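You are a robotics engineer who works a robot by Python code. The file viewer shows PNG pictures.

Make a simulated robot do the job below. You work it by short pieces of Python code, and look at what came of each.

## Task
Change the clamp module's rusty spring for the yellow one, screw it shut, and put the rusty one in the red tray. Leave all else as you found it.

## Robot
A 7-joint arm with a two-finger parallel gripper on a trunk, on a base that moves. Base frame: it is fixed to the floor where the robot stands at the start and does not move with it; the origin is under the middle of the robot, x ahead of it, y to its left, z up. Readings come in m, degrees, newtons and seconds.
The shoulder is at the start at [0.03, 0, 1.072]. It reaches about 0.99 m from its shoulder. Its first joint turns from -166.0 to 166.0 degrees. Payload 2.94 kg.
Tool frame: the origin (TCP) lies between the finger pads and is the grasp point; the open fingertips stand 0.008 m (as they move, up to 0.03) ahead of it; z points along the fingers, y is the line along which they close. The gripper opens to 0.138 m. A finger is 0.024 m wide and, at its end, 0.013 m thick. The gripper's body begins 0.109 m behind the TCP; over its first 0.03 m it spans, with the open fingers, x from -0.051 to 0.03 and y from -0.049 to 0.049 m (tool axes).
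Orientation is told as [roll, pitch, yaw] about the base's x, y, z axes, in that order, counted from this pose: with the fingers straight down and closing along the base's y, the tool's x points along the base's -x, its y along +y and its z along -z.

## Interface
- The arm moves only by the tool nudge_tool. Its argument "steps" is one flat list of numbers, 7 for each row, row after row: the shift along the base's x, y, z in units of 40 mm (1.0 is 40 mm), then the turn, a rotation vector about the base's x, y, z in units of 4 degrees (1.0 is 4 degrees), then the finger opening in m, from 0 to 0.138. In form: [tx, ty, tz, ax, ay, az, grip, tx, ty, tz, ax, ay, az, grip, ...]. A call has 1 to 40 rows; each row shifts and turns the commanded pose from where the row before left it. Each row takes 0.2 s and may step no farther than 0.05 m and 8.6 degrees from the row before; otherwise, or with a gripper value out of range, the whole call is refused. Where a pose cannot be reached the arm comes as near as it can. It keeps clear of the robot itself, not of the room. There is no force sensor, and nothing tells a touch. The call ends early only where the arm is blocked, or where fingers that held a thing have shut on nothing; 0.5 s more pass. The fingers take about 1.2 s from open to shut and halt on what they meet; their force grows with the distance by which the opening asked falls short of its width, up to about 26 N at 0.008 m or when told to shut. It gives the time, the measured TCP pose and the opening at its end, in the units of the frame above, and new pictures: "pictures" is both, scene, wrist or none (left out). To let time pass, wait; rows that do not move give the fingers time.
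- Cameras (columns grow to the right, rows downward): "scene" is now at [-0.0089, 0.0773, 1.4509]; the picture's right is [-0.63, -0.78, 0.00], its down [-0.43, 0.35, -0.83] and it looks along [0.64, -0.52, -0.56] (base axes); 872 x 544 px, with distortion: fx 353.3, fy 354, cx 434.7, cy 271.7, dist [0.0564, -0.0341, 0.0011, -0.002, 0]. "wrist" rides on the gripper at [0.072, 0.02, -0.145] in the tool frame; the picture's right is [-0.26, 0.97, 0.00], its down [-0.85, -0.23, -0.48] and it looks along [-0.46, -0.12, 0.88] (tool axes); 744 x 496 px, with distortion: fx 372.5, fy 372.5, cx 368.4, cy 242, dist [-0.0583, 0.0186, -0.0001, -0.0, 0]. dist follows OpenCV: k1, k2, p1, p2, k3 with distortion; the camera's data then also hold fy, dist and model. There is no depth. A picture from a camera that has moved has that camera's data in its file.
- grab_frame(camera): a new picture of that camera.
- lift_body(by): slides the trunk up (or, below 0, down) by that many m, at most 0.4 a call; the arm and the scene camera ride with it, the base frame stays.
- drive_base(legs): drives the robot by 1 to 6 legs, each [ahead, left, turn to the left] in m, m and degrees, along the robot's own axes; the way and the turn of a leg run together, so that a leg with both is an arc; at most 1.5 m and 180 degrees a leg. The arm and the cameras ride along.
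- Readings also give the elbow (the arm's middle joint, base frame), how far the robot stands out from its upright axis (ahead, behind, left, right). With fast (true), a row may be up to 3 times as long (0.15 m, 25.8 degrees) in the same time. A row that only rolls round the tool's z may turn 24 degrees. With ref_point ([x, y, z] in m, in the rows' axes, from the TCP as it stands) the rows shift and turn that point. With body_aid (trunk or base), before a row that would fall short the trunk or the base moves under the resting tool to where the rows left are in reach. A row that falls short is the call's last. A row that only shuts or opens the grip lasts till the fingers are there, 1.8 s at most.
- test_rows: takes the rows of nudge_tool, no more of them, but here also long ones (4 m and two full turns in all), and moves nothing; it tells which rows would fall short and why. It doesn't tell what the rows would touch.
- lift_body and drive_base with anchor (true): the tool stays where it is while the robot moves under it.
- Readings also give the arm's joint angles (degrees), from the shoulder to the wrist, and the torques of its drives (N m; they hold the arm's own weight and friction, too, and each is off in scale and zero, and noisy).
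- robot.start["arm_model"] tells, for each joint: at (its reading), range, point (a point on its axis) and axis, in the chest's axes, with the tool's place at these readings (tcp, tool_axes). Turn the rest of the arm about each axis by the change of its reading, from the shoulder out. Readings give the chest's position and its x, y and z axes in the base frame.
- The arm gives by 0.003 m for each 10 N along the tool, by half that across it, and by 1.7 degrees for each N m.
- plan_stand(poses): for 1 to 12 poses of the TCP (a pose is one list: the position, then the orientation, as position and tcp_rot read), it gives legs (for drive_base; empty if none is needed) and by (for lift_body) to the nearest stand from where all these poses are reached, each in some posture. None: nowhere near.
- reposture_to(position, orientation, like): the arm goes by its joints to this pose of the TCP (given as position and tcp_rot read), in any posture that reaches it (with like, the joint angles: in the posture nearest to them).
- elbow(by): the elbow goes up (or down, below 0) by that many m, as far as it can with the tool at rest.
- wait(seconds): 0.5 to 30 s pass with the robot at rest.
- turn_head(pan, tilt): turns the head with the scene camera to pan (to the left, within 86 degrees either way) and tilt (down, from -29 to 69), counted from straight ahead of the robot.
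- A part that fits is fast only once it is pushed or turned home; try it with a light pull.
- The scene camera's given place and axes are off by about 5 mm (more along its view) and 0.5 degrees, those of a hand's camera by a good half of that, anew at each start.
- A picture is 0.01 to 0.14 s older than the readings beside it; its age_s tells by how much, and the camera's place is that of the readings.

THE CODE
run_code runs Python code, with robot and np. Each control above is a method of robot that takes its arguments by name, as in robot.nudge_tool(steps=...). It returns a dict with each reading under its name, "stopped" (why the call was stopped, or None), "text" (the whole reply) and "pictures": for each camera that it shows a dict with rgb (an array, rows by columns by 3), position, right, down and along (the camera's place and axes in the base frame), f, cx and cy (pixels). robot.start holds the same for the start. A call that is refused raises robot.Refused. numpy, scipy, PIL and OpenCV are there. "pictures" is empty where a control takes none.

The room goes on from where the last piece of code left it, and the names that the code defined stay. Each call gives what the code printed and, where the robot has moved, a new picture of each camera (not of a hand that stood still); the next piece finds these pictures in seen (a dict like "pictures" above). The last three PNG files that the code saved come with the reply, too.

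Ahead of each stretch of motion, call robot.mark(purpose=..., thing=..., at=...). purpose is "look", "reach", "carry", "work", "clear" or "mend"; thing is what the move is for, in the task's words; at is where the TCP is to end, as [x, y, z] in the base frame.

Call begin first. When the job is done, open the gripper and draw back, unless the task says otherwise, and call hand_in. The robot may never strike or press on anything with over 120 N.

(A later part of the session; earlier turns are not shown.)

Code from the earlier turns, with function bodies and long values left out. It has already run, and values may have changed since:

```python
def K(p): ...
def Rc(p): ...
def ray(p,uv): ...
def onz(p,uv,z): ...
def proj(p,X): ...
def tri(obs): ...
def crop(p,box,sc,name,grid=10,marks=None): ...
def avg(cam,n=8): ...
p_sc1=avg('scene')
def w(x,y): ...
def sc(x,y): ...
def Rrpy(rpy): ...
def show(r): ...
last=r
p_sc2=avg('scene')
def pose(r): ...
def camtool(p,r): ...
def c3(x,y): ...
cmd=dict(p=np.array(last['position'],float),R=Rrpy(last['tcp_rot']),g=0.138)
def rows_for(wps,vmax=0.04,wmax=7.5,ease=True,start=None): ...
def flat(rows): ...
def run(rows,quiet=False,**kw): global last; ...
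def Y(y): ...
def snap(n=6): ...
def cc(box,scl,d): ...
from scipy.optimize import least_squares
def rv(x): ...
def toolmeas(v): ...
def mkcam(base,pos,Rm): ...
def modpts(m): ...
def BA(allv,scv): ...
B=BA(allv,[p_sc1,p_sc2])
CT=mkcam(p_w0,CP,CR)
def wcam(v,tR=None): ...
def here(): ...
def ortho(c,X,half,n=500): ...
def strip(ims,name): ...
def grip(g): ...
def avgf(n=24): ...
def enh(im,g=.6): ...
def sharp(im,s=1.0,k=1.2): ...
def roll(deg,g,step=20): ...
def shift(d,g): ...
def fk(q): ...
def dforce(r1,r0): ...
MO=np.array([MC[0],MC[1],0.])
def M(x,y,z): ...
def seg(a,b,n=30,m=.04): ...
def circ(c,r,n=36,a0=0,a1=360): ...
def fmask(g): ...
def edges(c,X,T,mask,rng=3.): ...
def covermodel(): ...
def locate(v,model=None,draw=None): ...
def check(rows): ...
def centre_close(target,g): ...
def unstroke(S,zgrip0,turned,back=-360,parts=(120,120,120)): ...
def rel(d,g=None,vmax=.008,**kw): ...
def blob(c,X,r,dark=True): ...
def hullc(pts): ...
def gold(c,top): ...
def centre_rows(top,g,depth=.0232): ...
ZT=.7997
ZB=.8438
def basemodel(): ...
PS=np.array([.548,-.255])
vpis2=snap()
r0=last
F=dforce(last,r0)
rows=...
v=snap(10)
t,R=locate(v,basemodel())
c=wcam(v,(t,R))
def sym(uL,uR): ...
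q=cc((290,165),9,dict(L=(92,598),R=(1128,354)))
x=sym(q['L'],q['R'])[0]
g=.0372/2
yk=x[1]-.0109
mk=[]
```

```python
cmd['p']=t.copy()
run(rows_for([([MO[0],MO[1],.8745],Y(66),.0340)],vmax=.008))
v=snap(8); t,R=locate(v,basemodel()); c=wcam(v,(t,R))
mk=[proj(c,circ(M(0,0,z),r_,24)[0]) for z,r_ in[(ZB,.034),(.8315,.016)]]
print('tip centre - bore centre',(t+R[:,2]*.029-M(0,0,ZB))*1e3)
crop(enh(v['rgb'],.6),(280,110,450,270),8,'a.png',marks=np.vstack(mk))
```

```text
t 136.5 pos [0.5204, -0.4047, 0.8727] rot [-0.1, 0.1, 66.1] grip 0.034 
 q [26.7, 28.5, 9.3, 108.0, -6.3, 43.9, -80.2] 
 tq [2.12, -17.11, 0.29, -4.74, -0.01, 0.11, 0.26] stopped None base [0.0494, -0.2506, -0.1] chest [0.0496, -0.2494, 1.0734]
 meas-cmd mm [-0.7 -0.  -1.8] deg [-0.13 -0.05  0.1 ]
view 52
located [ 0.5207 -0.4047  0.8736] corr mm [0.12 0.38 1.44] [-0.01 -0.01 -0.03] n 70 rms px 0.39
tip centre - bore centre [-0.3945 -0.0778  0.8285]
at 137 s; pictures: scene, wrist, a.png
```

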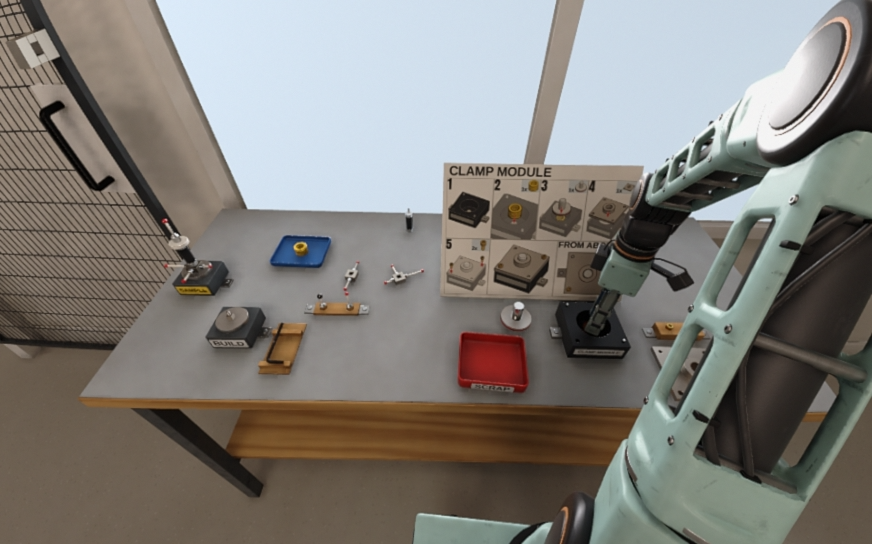

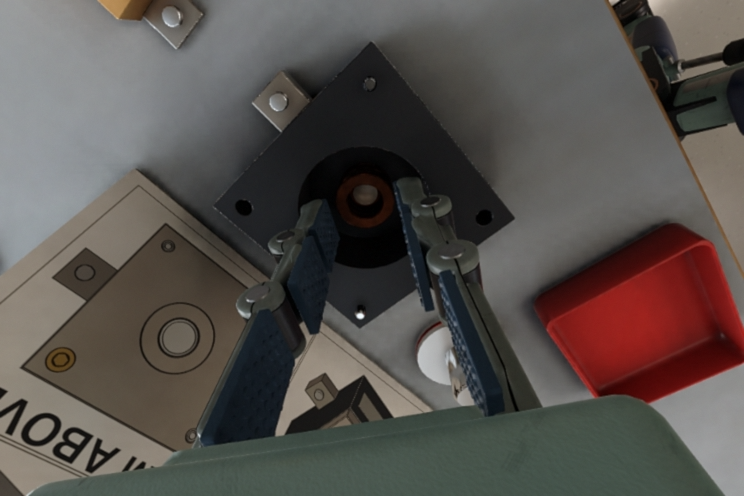

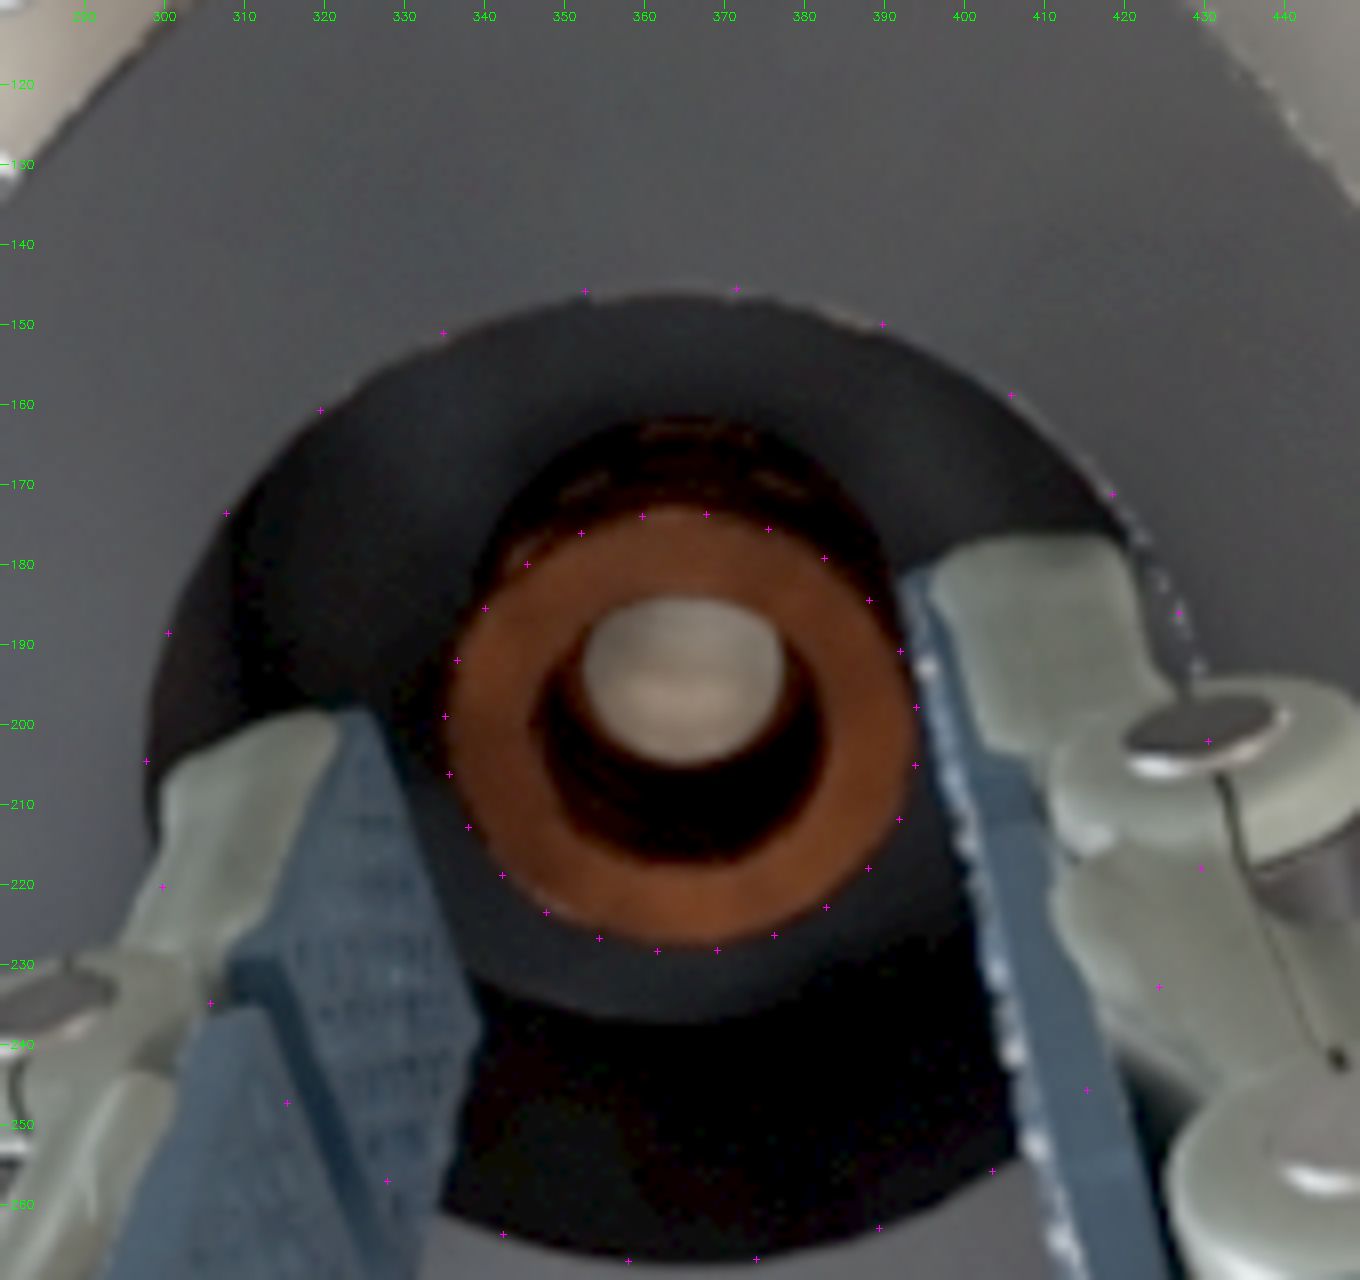

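```python
r0=last; cmd['p']=t.copy()
rel([0.0003,0,-.0155],vmax=.004); F=dforce(last,r0); print(F)
v=snap(4); t,R=locate(v,basemodel())
if F[2]>-4:
    rel([0,0,.8523-t[2]],vmax=.003); F=dforce(last,r0); print(F)
    v=snap(4); t,R=locate(v,basemodel())
    if F[2]>-4:
        run(grip(0)); v=snap(8); t,R=locate(v,basemodel()); vspr0=v; rspr=last; tspr=t.copy()
crop(enh(v['rgb'],.6),(280,130,450,290),8,'a.png')
```

```text
t 138.0 pos [0.5209, -0.4057, 0.8562] rot [-0.1, 0.1, 66.1] grip 0.0345 
 q [26.5, 30.3, 9.0, 108.4, -6.8, 41.8, -79.9] 
 tq [2.52, -18.51, 0.62, -4.33, 0.07, 0.05, 0.26] stopped None base [0.0494, -0.2506, -0.1] chest [0.0496, -0.2494, 1.0734]
 meas-cmd mm [-0.1 -1.  -1.9] deg [-0.13 -0.05  0.1 ]
[0.  0.3 1.5]
view 53
located [ 0.5209 -0.4049  0.8578] corr mm [-0.49  0.68  1.4 ] [-0.   -0.01 -0.06] n 66 rms px 0.43
t 138.9 pos [0.521, -0.4052, 0.8511] rot [-0.1, 0.1, 66.1] grip 0.0345 
 q [26.4, 30.8, 8.9, 108.5, -6.9, 41.1, -79.7] 
 tq [2.08, -18.19, 0.29, -4.49, 0.0, 0.11, 0.27] stopped None base [0.0494, -0.2506, -0.1] chest [0.0497, -0.2494, 1.0734]
 meas-cmd mm [ 0.  -0.5 -1.5] deg [-0.13 -0.05  0.1 ]
[-0.2  0.1  1.4]
view 54
located [ 0.5212 -0.4049  0.8525] corr mm [-0.46  1.02  0.89] [-0.   -0.01 -0.05] n 65 rms px 0.5
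t 139.7 pos [0.5209, -0.4051, 0.8512] rot [-0.1, 0.1, 66.1] grip 0.0321 
 q [26.4, 30.9, 8.9, 108.5, -6.9, 41.1, -79.8] 
 tq [2.43, -18.09, 0.26, -4.74, 0.04, 0.17, 0.27] stopped None base [0.0494, -0.2506, -0.1] chest [0.0496, -0.2494, 1.0734]
 meas-cmd mm [-0.1 -0.4 -1.4] deg [-0.13 -0.05  0.1 ]
view 55
located [ 0.5211 -0.4049  0.8526] corr mm [-0.52  0.97  0.93] [-0.   -0.01 -0.04] n 63 rms px 0.43
at 140 s; pictures: scene, wrist, a.png
```

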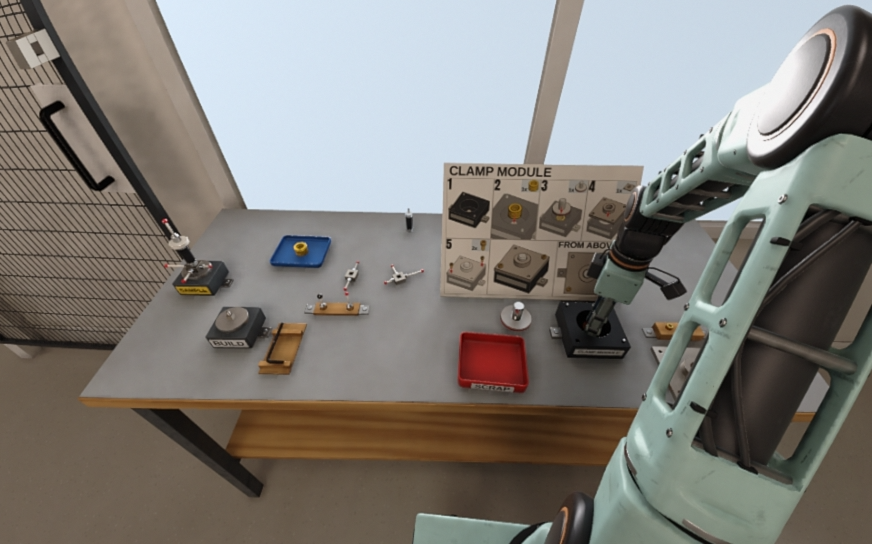

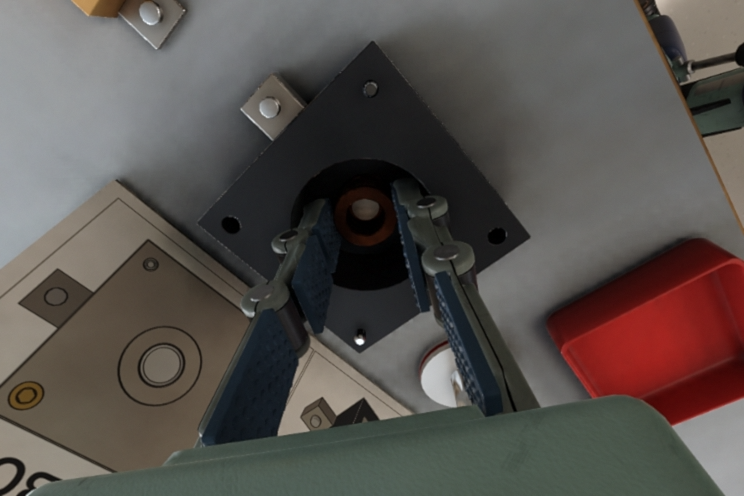

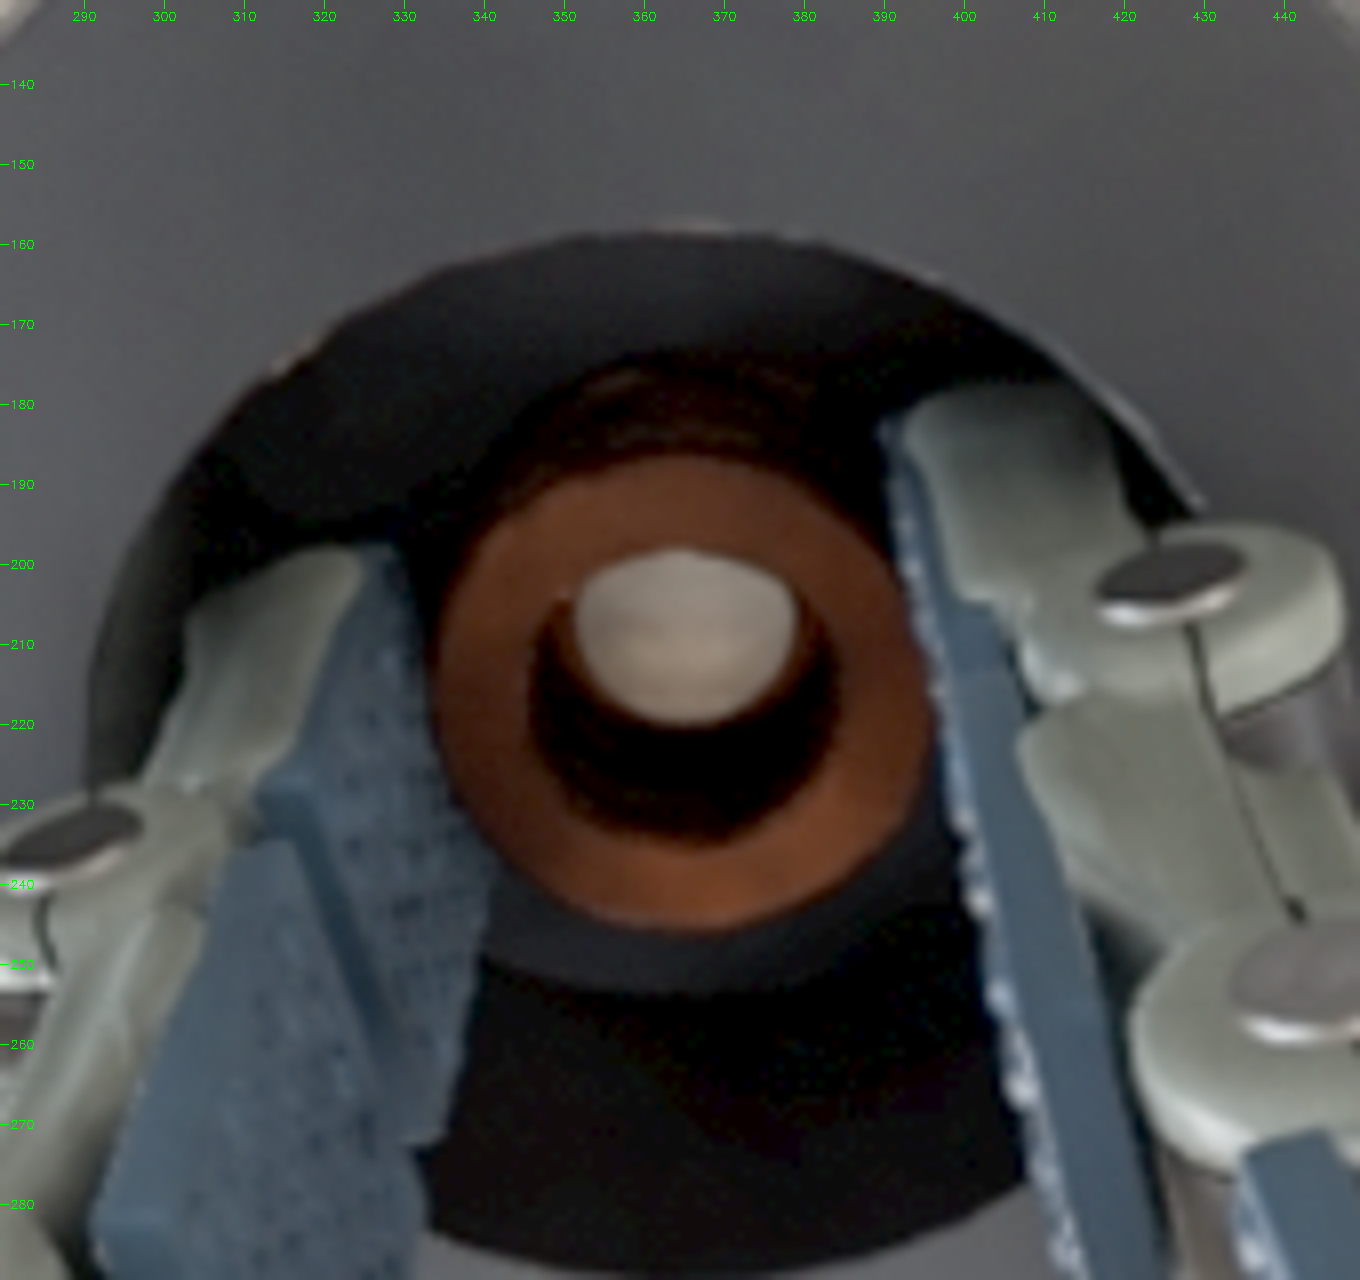

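```python
TR=np.array([.431,-.203])
robot.mark(purpose='carry',thing='rusty spring to the red tray',at=[TR[0],TR[1],0.848])
cmd['p']=np.array([MO[0],MO[1],.8514])
rel([0,0,.024],vmax=.007); F=dforce(last,rspr); print(F)
assert F[2]<6 and last['grip_width']>.028
rows=rows_for([([MO[0],MO[1],.905],Y(66),0),([MO[0]-.01,MO[1]+.02,.915],Y(66),0),([.44,-.26,.912],Y(60),0),([TR[0],TR[1],.89],Y(56),0),([TR[0],TR[1],.857],Y(56),0)],vmax=.025)
check(rows); run(rows); r0=last
v=snap(6); crop(enh(v['rgb'],.6),(280,130,450,290),8,'a.png',marks=np.vstack([proj(CT,circ([0,0,z],.016,24)[0]) for z in(.021,.045)]))
```

```text
t 141.2 pos [0.5204, -0.4061, 0.8751] rot [-0.1, 0.1, 66.1] grip 0.0321 
 q [26.8, 28.2, 9.4, 108.0, -6.3, 44.2, -80.3] 
 tq [2.5, -18.7, 0.6, -5.26, 0.1, 0.24, 0.18] stopped None base [0.0494, -0.2506, -0.1] chest [0.0497, -0.2494, 1.0734]
 meas-cmd mm [-0.7 -1.4 -0.3] deg [-0.13 -0.05  0.1 ]
[-0.1  0.3  1.8]
t 144.1 pos [0.4304, -0.204, 0.8576] rot [0.0, -0.2, 56.4] grip 0.0321 
 q [5.9, 17.3, 14.9, 130.9, -7.9, 32.5, -41.6] 
 tq [2.74, -13.95, 0.3, -4.06, 0.06, 0.3, 0.25] stopped None base [0.0494, -0.2506, -0.1] chest [0.0497, -0.2494, 1.0734]
 meas-cmd mm [-0.6 -1.   0.6] deg [ 0.17 -0.11  0.4 ]
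view 56
at 144 s; pictures: scene, wrist, a.png
```

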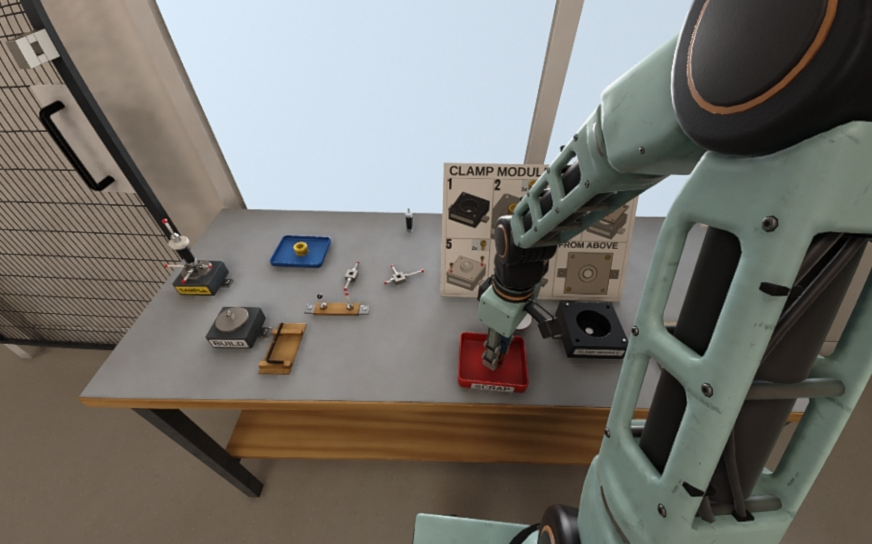

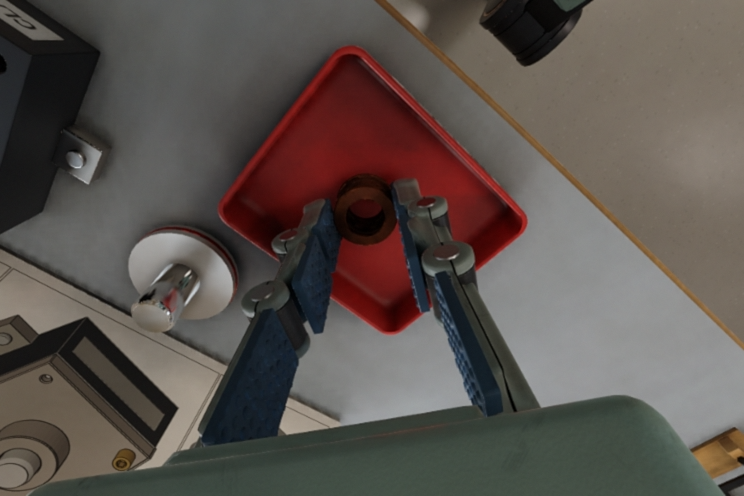

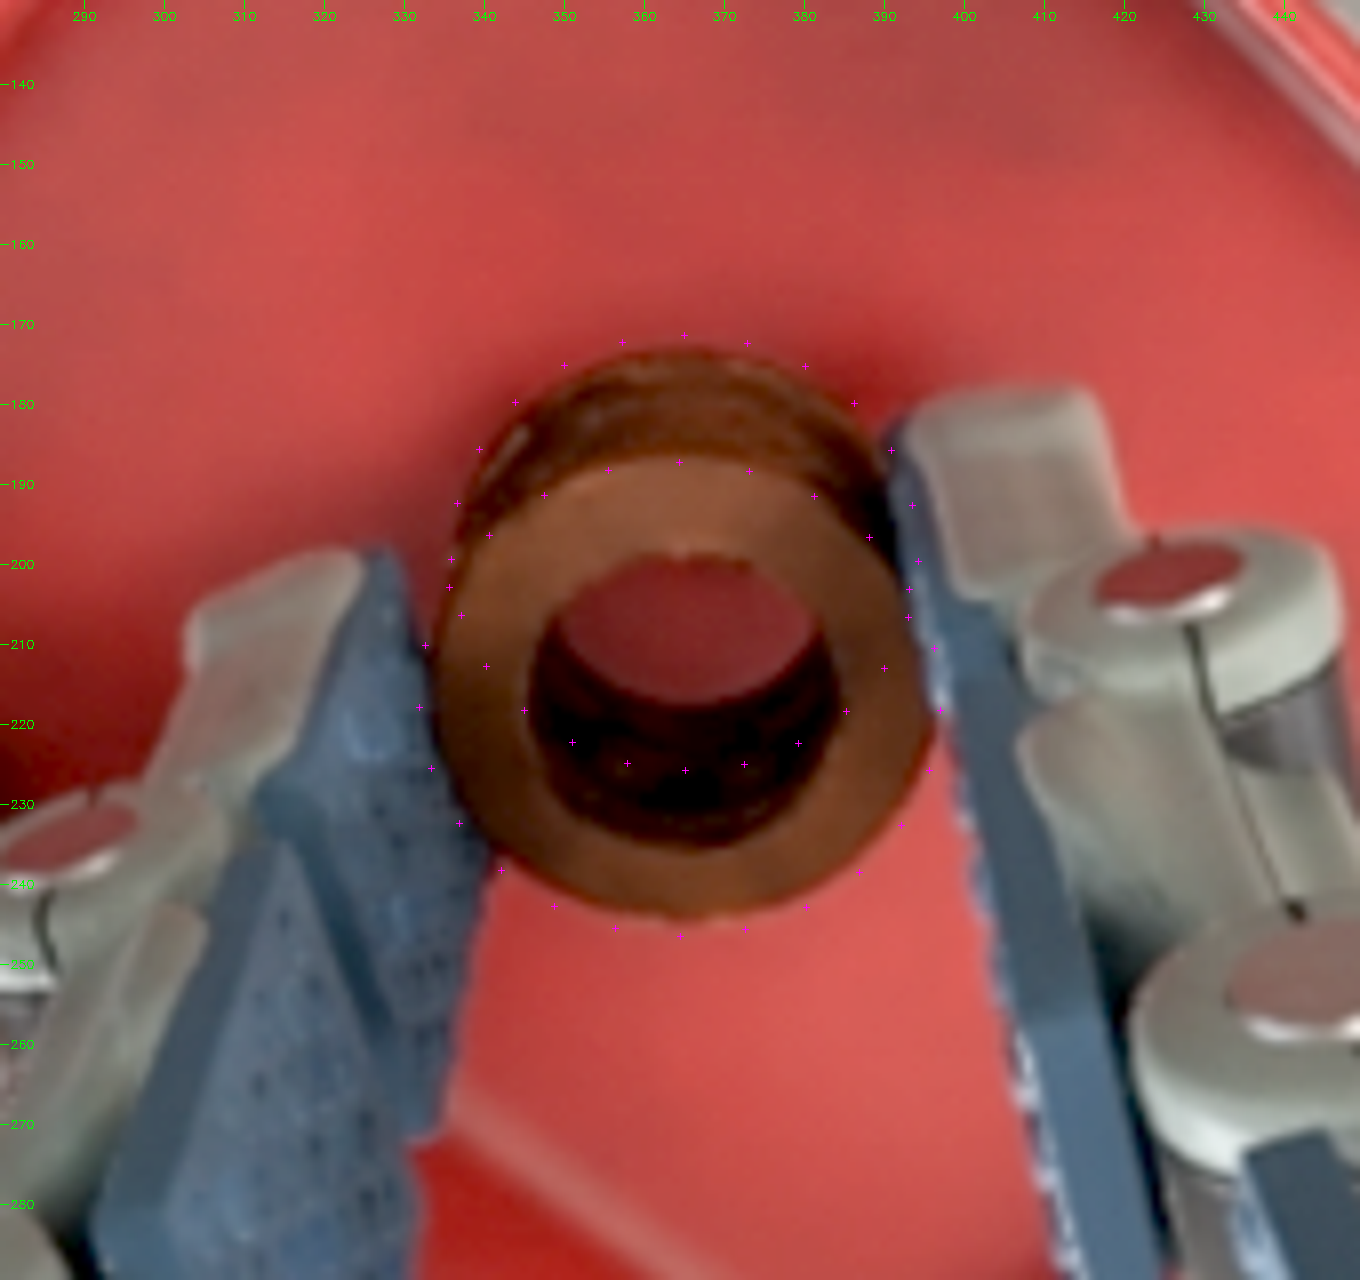

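```python
rel([0,0,-.0105],vmax=.004); F=dforce(last,r0); print(F,here()[0])
if F[2]>-2.5:
    rel([0,0,-.002]); F=dforce(last,r0); print(F,here()[0])
# where the yellow spring is, with the corrected scene camera
def scam(p): return mkcam(p,p['position']+B['ms'][:3],Rc(p)@rv(B['ms'][3:]).T)
YS,e=tri([(scam(p_sc1),(399.3,239.3)),(scam(p_sc2),(301,246.5))]); print(YS,e,onz(scam(p_sc1),(399.3,239.3),.825))
for n,u,z in[('sample top',(297,213),.96),('stylus red',(463.3,284.5),.86),('edgeL',(228,381),ZT),('edgeM',(500,388),ZT),('ext',(500,205),.86)]: print(n,onz(scam(p_sc1),u,z))
print(tri([(scam(p_sc1),(297,213)),(scam(p_sc2),(164,221))]))
print(robot.plan_stand(poses=[[YS[0],YS[1],.846,0,0,40],[YS[0]-.02,YS[1],.91,0,0,40]])['text'])
```

```text
t 145.2 pos [0.4301, -0.2035, 0.847] rot [-0.1, -0.2, 56.4] grip 0.0321 
 q [5.3, 18.9, 14.3, 131.2, -8.8, 30.6, -40.8] 
 tq [2.23, -13.96, 0.46, -3.55, 0.09, 0.14, 0.25] stopped None base [0.0494, -0.2506, -0.1] chest [0.0495, -0.2494, 1.0734]
 meas-cmd mm [-0.9 -0.5  0.5] deg [ 0.11 -0.19  0.4 ]
[ 0.3  0.5 -1.4] [ 0.4309 -0.2046  0.8463]
t 145.6 pos [0.4301, -0.2036, 0.847] rot [0.0, -0.2, 56.4] grip 0.0321 
 q [5.4, 19.0, 14.3, 131.1, -8.8, 30.7, -40.9] 
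 tq [3.05, -11.12, -0.51, -2.46, -0.22, 0.0, 0.22] stopped None base [0.0494, -0.2506, -0.1] chest [0.0493, -0.2493, 1.0735]
 meas-cmd mm [-0.9 -0.6  2.5] deg [ 0.17 -0.11  0.4 ]
[  1.3  -1.3 -10. ] [ 0.4309 -0.2046  0.8463]
[0.7283 0.2921 0.8168] [array([0. , 0.3]), array([-0. , -0.3])] [0.7199 0.2903 0.825 ]
sample top [0.628  0.4971 0.96  ]
stylus red [0.5371 0.1153 0.86  ]
edgeL [0.3023 0.552  0.7997]
edgeM [0.3319 0.0356 0.7997]
ext [0.8546 0.0217 0.86  ]
(array([0.5889, 0.4746, 0.9888]), [array([0.1, 0.2]), array([-0.1, -0.2])])
legs: [[0.0, 0.525, 0.0]]
by: 0.1
at 146 s; pictures: scene, wrist
```

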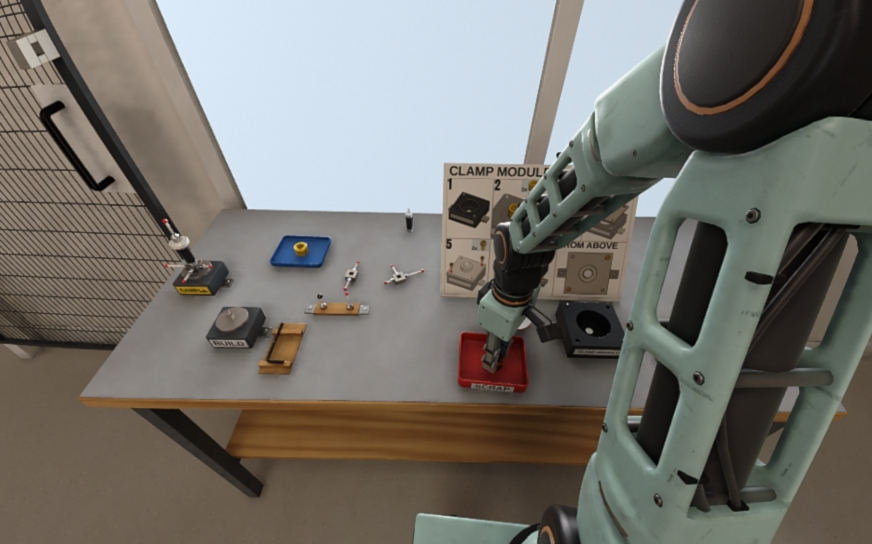

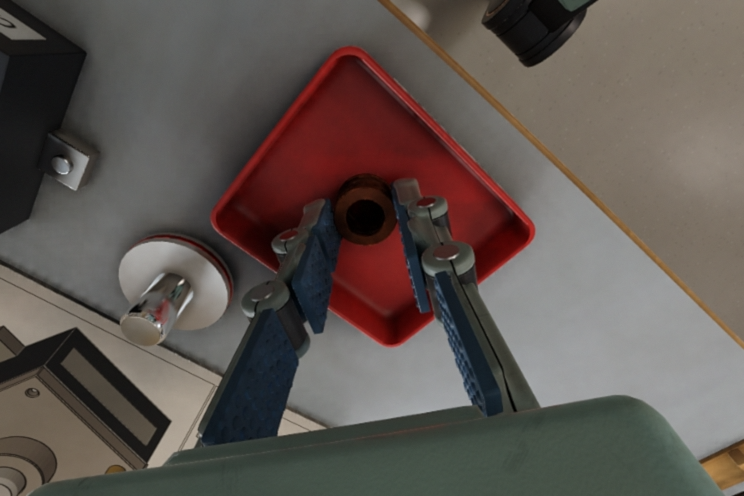

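```python
robot.mark(purpose='clear',thing='rusty spring in the red tray',at=[TR[0],TR[1],0.945])
run(shift([0,0,.002],0)+grip(.048),quiet=True); cmd['p']=here()[0]
run(rows_for([([TR[0],TR[1],.88],Y(56),.048),([TR[0]+.03,TR[1]+.03,.95],Y(40),.048)],vmax=.03))
c1=scam(p_sc1);c2=scam(p_sc2)
print('leg foot',onz(c1,(331,485),0),onz(c2,(256,496),0))
print('shelf corner',tri([(c1,(314,444)),(c2,(226,452))]))
print(last['stands out'])
```

```text
t 147.7 pos [0.4616, -0.1728, 0.9509] rot [-0.1, -0.1, 40.4] grip 0.0479 
 q [2.0, 10.8, 15.0, 119.3, -3.7, 50.3, -25.4] 
 tq [2.52, -12.97, 0.43, -5.31, 0.19, 0.05, 0.22] stopped None base [0.0494, -0.2506, -0.1] chest [0.0496, -0.2493, 1.0734]
 meas-cmd mm [0.6 0.2 0.9] deg [-0.01 -0.14  0.4 ]
leg foot [0.3378 0.5242 0.    ] [0.337  0.5202 0.    ]
shelf corner (array([0.3791, 0.5341, 0.2796]), [array([ 0.2, -1.7]), array([-0.3,  1.8])])
[0.466, 0.283, 0.283, 0.283]
at 148 s; pictures: scene, wrist
```

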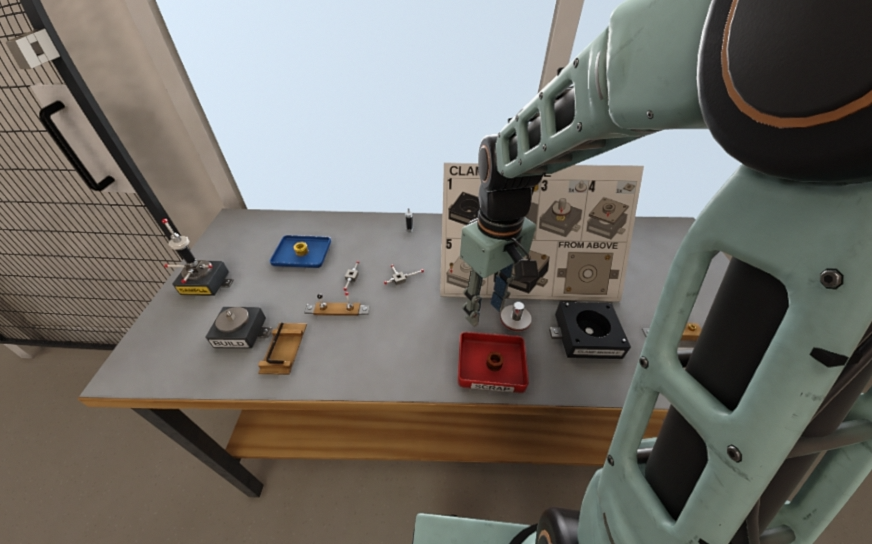

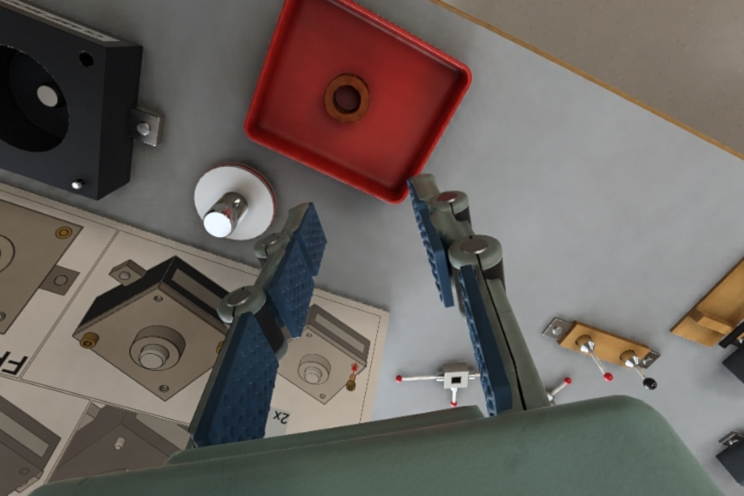

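```python
robot.mark(purpose='reach',thing='yellow spring',at=[.72,.29,0.846])
last=robot.drive_base(legs=[[-0.015,0.41,0]]); show(last)
p_sc3=avg('scene',4); c3_=scam(p_sc3); u=proj(c3_,[.72,.29,.825])[0]; print(u)
x0,y0=(u-35).astype(int); crop(p_sc3,(x0,y0,x0+70,y0+70),12,'a.png',marks=[u]); print(x0,y0)
```

```text
t 151.9 pos [0.448, 0.2355, 0.95] rot [0.0, 0.0, 40.4] grip 0.0479 
 q [2.0, 10.8, 15.0, 119.4, -3.7, 50.2, -25.5] 
 tq [2.69, -13.43, -0.05, -5.23, 0.18, 0.1, 0.18] stopped None base [0.0338, 0.1595, -0.6] chest [0.0348, 0.1583, 1.0716]
[457.0599 251.9341]
422 216
at 152 s; pictures: scene, wrist, a.png
```

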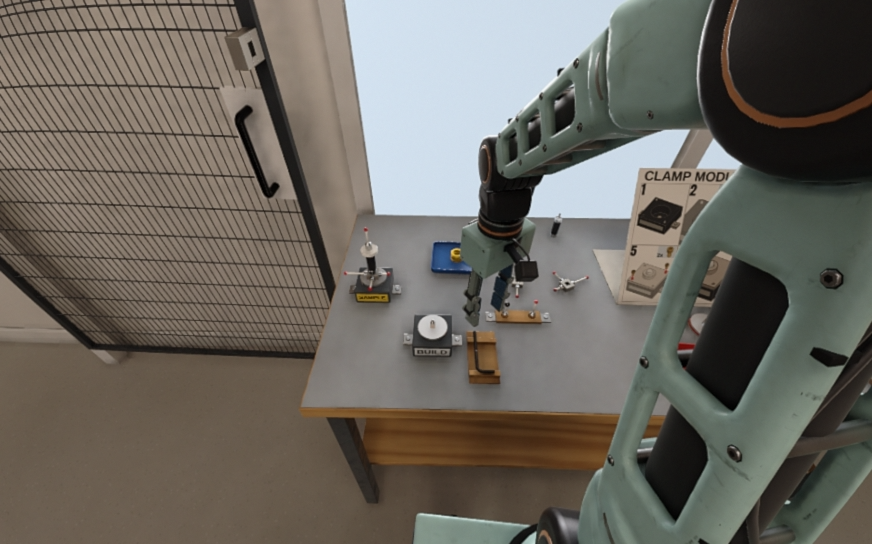

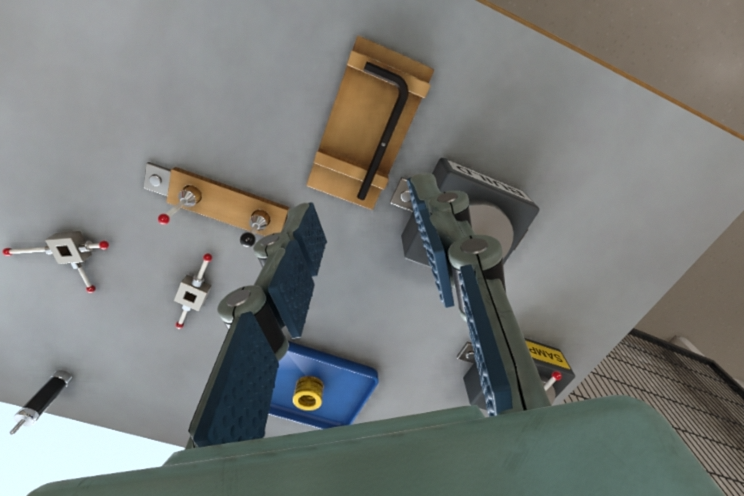

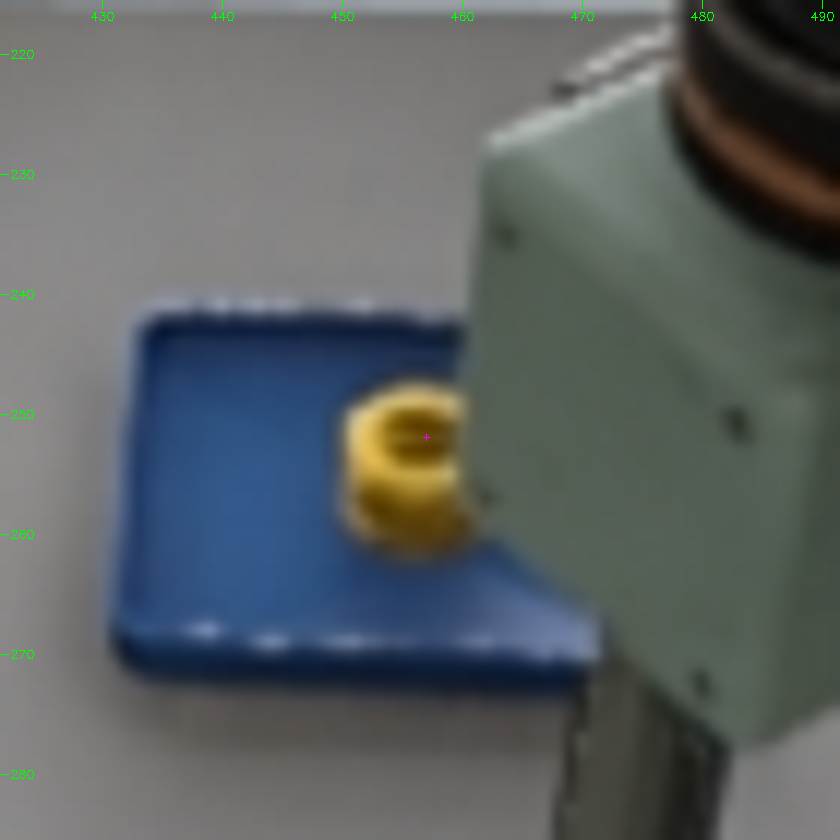

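```python
va=snap(); t,R=toolmeas(va); cmd['p']=t.copy(); cmd['R']=R.copy()
print(onz(wcam(va),(307,399.5),.825))
rows=rows_for([([.66,.28,.925],Y(50),.048),([.72,.291,.89],Y(55),.048),([.72,.291,.875],Y(55),.048)],vmax=.035)
check(rows); run(rows)
v=snap(); t,R=toolmeas(v); c=wcam(v); print(t)
crop(v,(280,130,450,290),8,'a.png',marks=np.vstack([proj(c,circ([.72,.291,z],.0157,24)[0]) for z in(.825,.8025)]))
crop(va,(280,365,340,425),12,'b.png')
```

```text
view 57
[0.717  0.2909 0.825 ]
t 154.2 pos [0.7214, 0.292, 0.8747] rot [0.2, 0.3, 54.9] grip 0.0479 
 q [-6.0, 60.0, 14.1, 49.4, -13.0, 72.2, -37.8] 
 tq [2.69, -25.96, 0.93, -6.26, -0.01, 0.17, 0.33] stopped None base [0.0338, 0.1597, -0.6] chest [0.0347, 0.1586, 1.0716]
 meas-cmd mm [ 1.4  1.  -0.3] deg [-0.13  0.34 -0.1 ]
view 58
[0.7218 0.2925 0.8741]
at 154 s; pictures: scene, wrist, a.png, b.png
```

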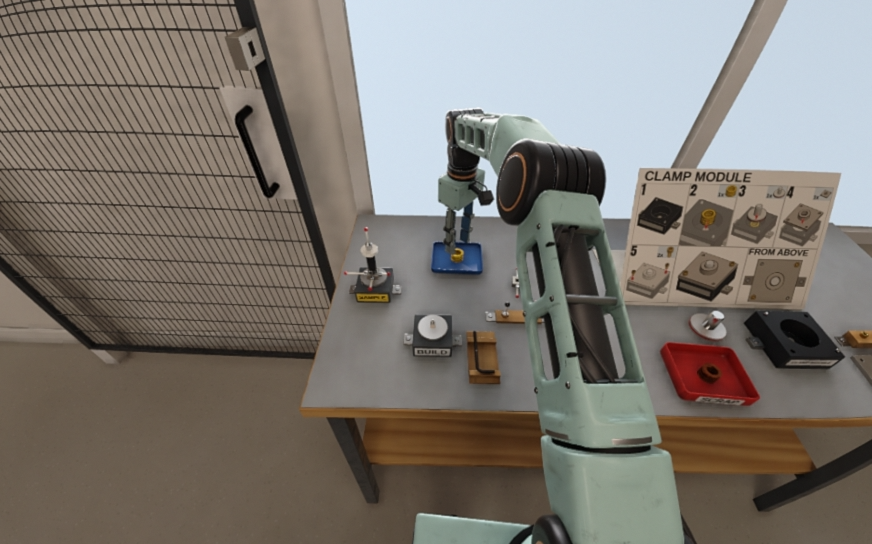

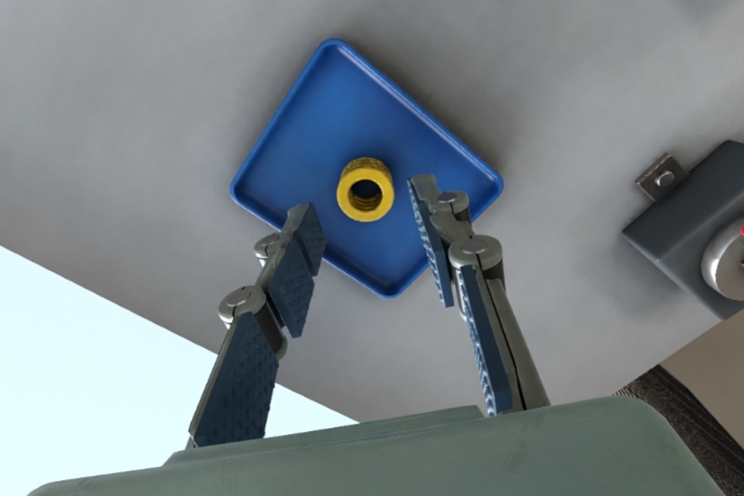

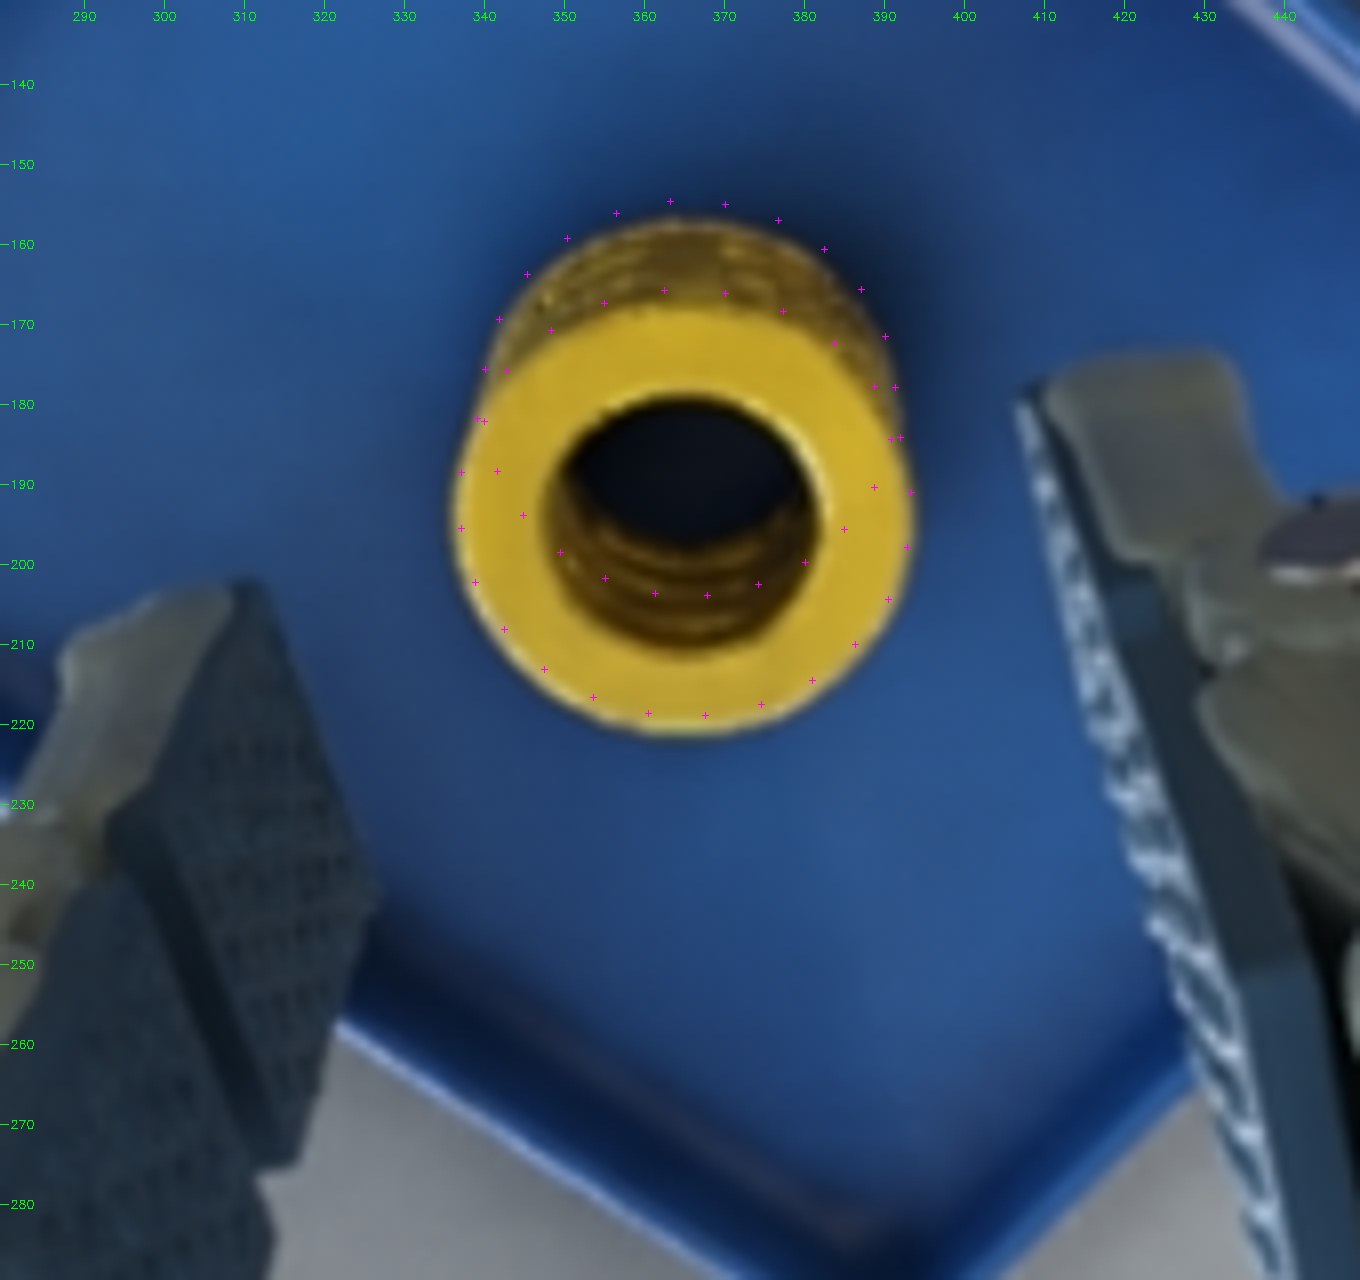

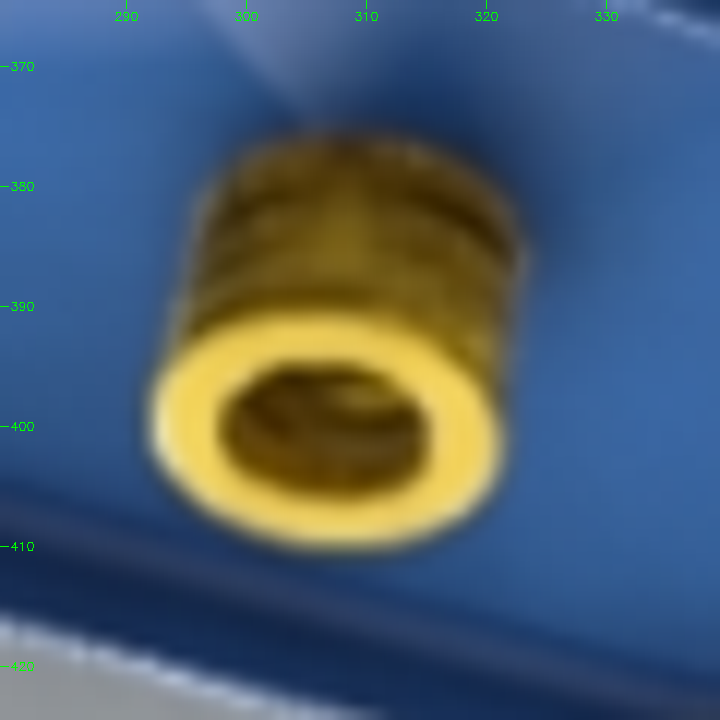

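```python
u1=cc((280,130),8,dict(a=(683,522)))['a'];u2=cc((280,365),12,dict(a=(326,430)))['a']
X,e=tri([(c,u1),(wcam(va),u2)]); print(X,e)
zt=(X[2]+.825)/2; X=onz(c,u1,zt); print(X)
assert abs(zt-.825)<.002
cmd['p']=t.copy(); cmd['R']=R.copy()
run(rows_for([([X[0],X[1],zt+.0215],Y(55),.042)],vmax=.012))
v=snap(); t,R=toolmeas(v); c=wcam(v); print(t)
crop(v,(280,130,450,290),8,'a.png',marks=np.vstack([proj(CT,circ([0,0,z],.0158,24)[0]) for z in(.0215,.044)]))
```

```text
[0.7215 0.2919 0.8226] [array([-0.1, -0.1]), array([0.1, 0. ])]
[0.7211 0.2917 0.8238]
t 155.5 pos [0.7201, 0.2911, 0.8443] rot [0.0, -0.4, 54.9] grip 0.0419 
 q [-5.4, 60.9, 14.1, 52.5, -13.0, 67.5, -37.8] 
 tq [1.65, -25.18, 1.62, -6.69, 0.11, 0.24, 0.27] stopped None base [0.0338, 0.1597, -0.6] chest [0.0347, 0.1586, 1.0716]
 meas-cmd mm [-1.  -0.6 -1. ] deg [ 0.33 -0.23 -0.1 ]
view 59
[0.7198 0.2901 0.8446]
at 155 s; pictures: scene, wrist, a.png
```

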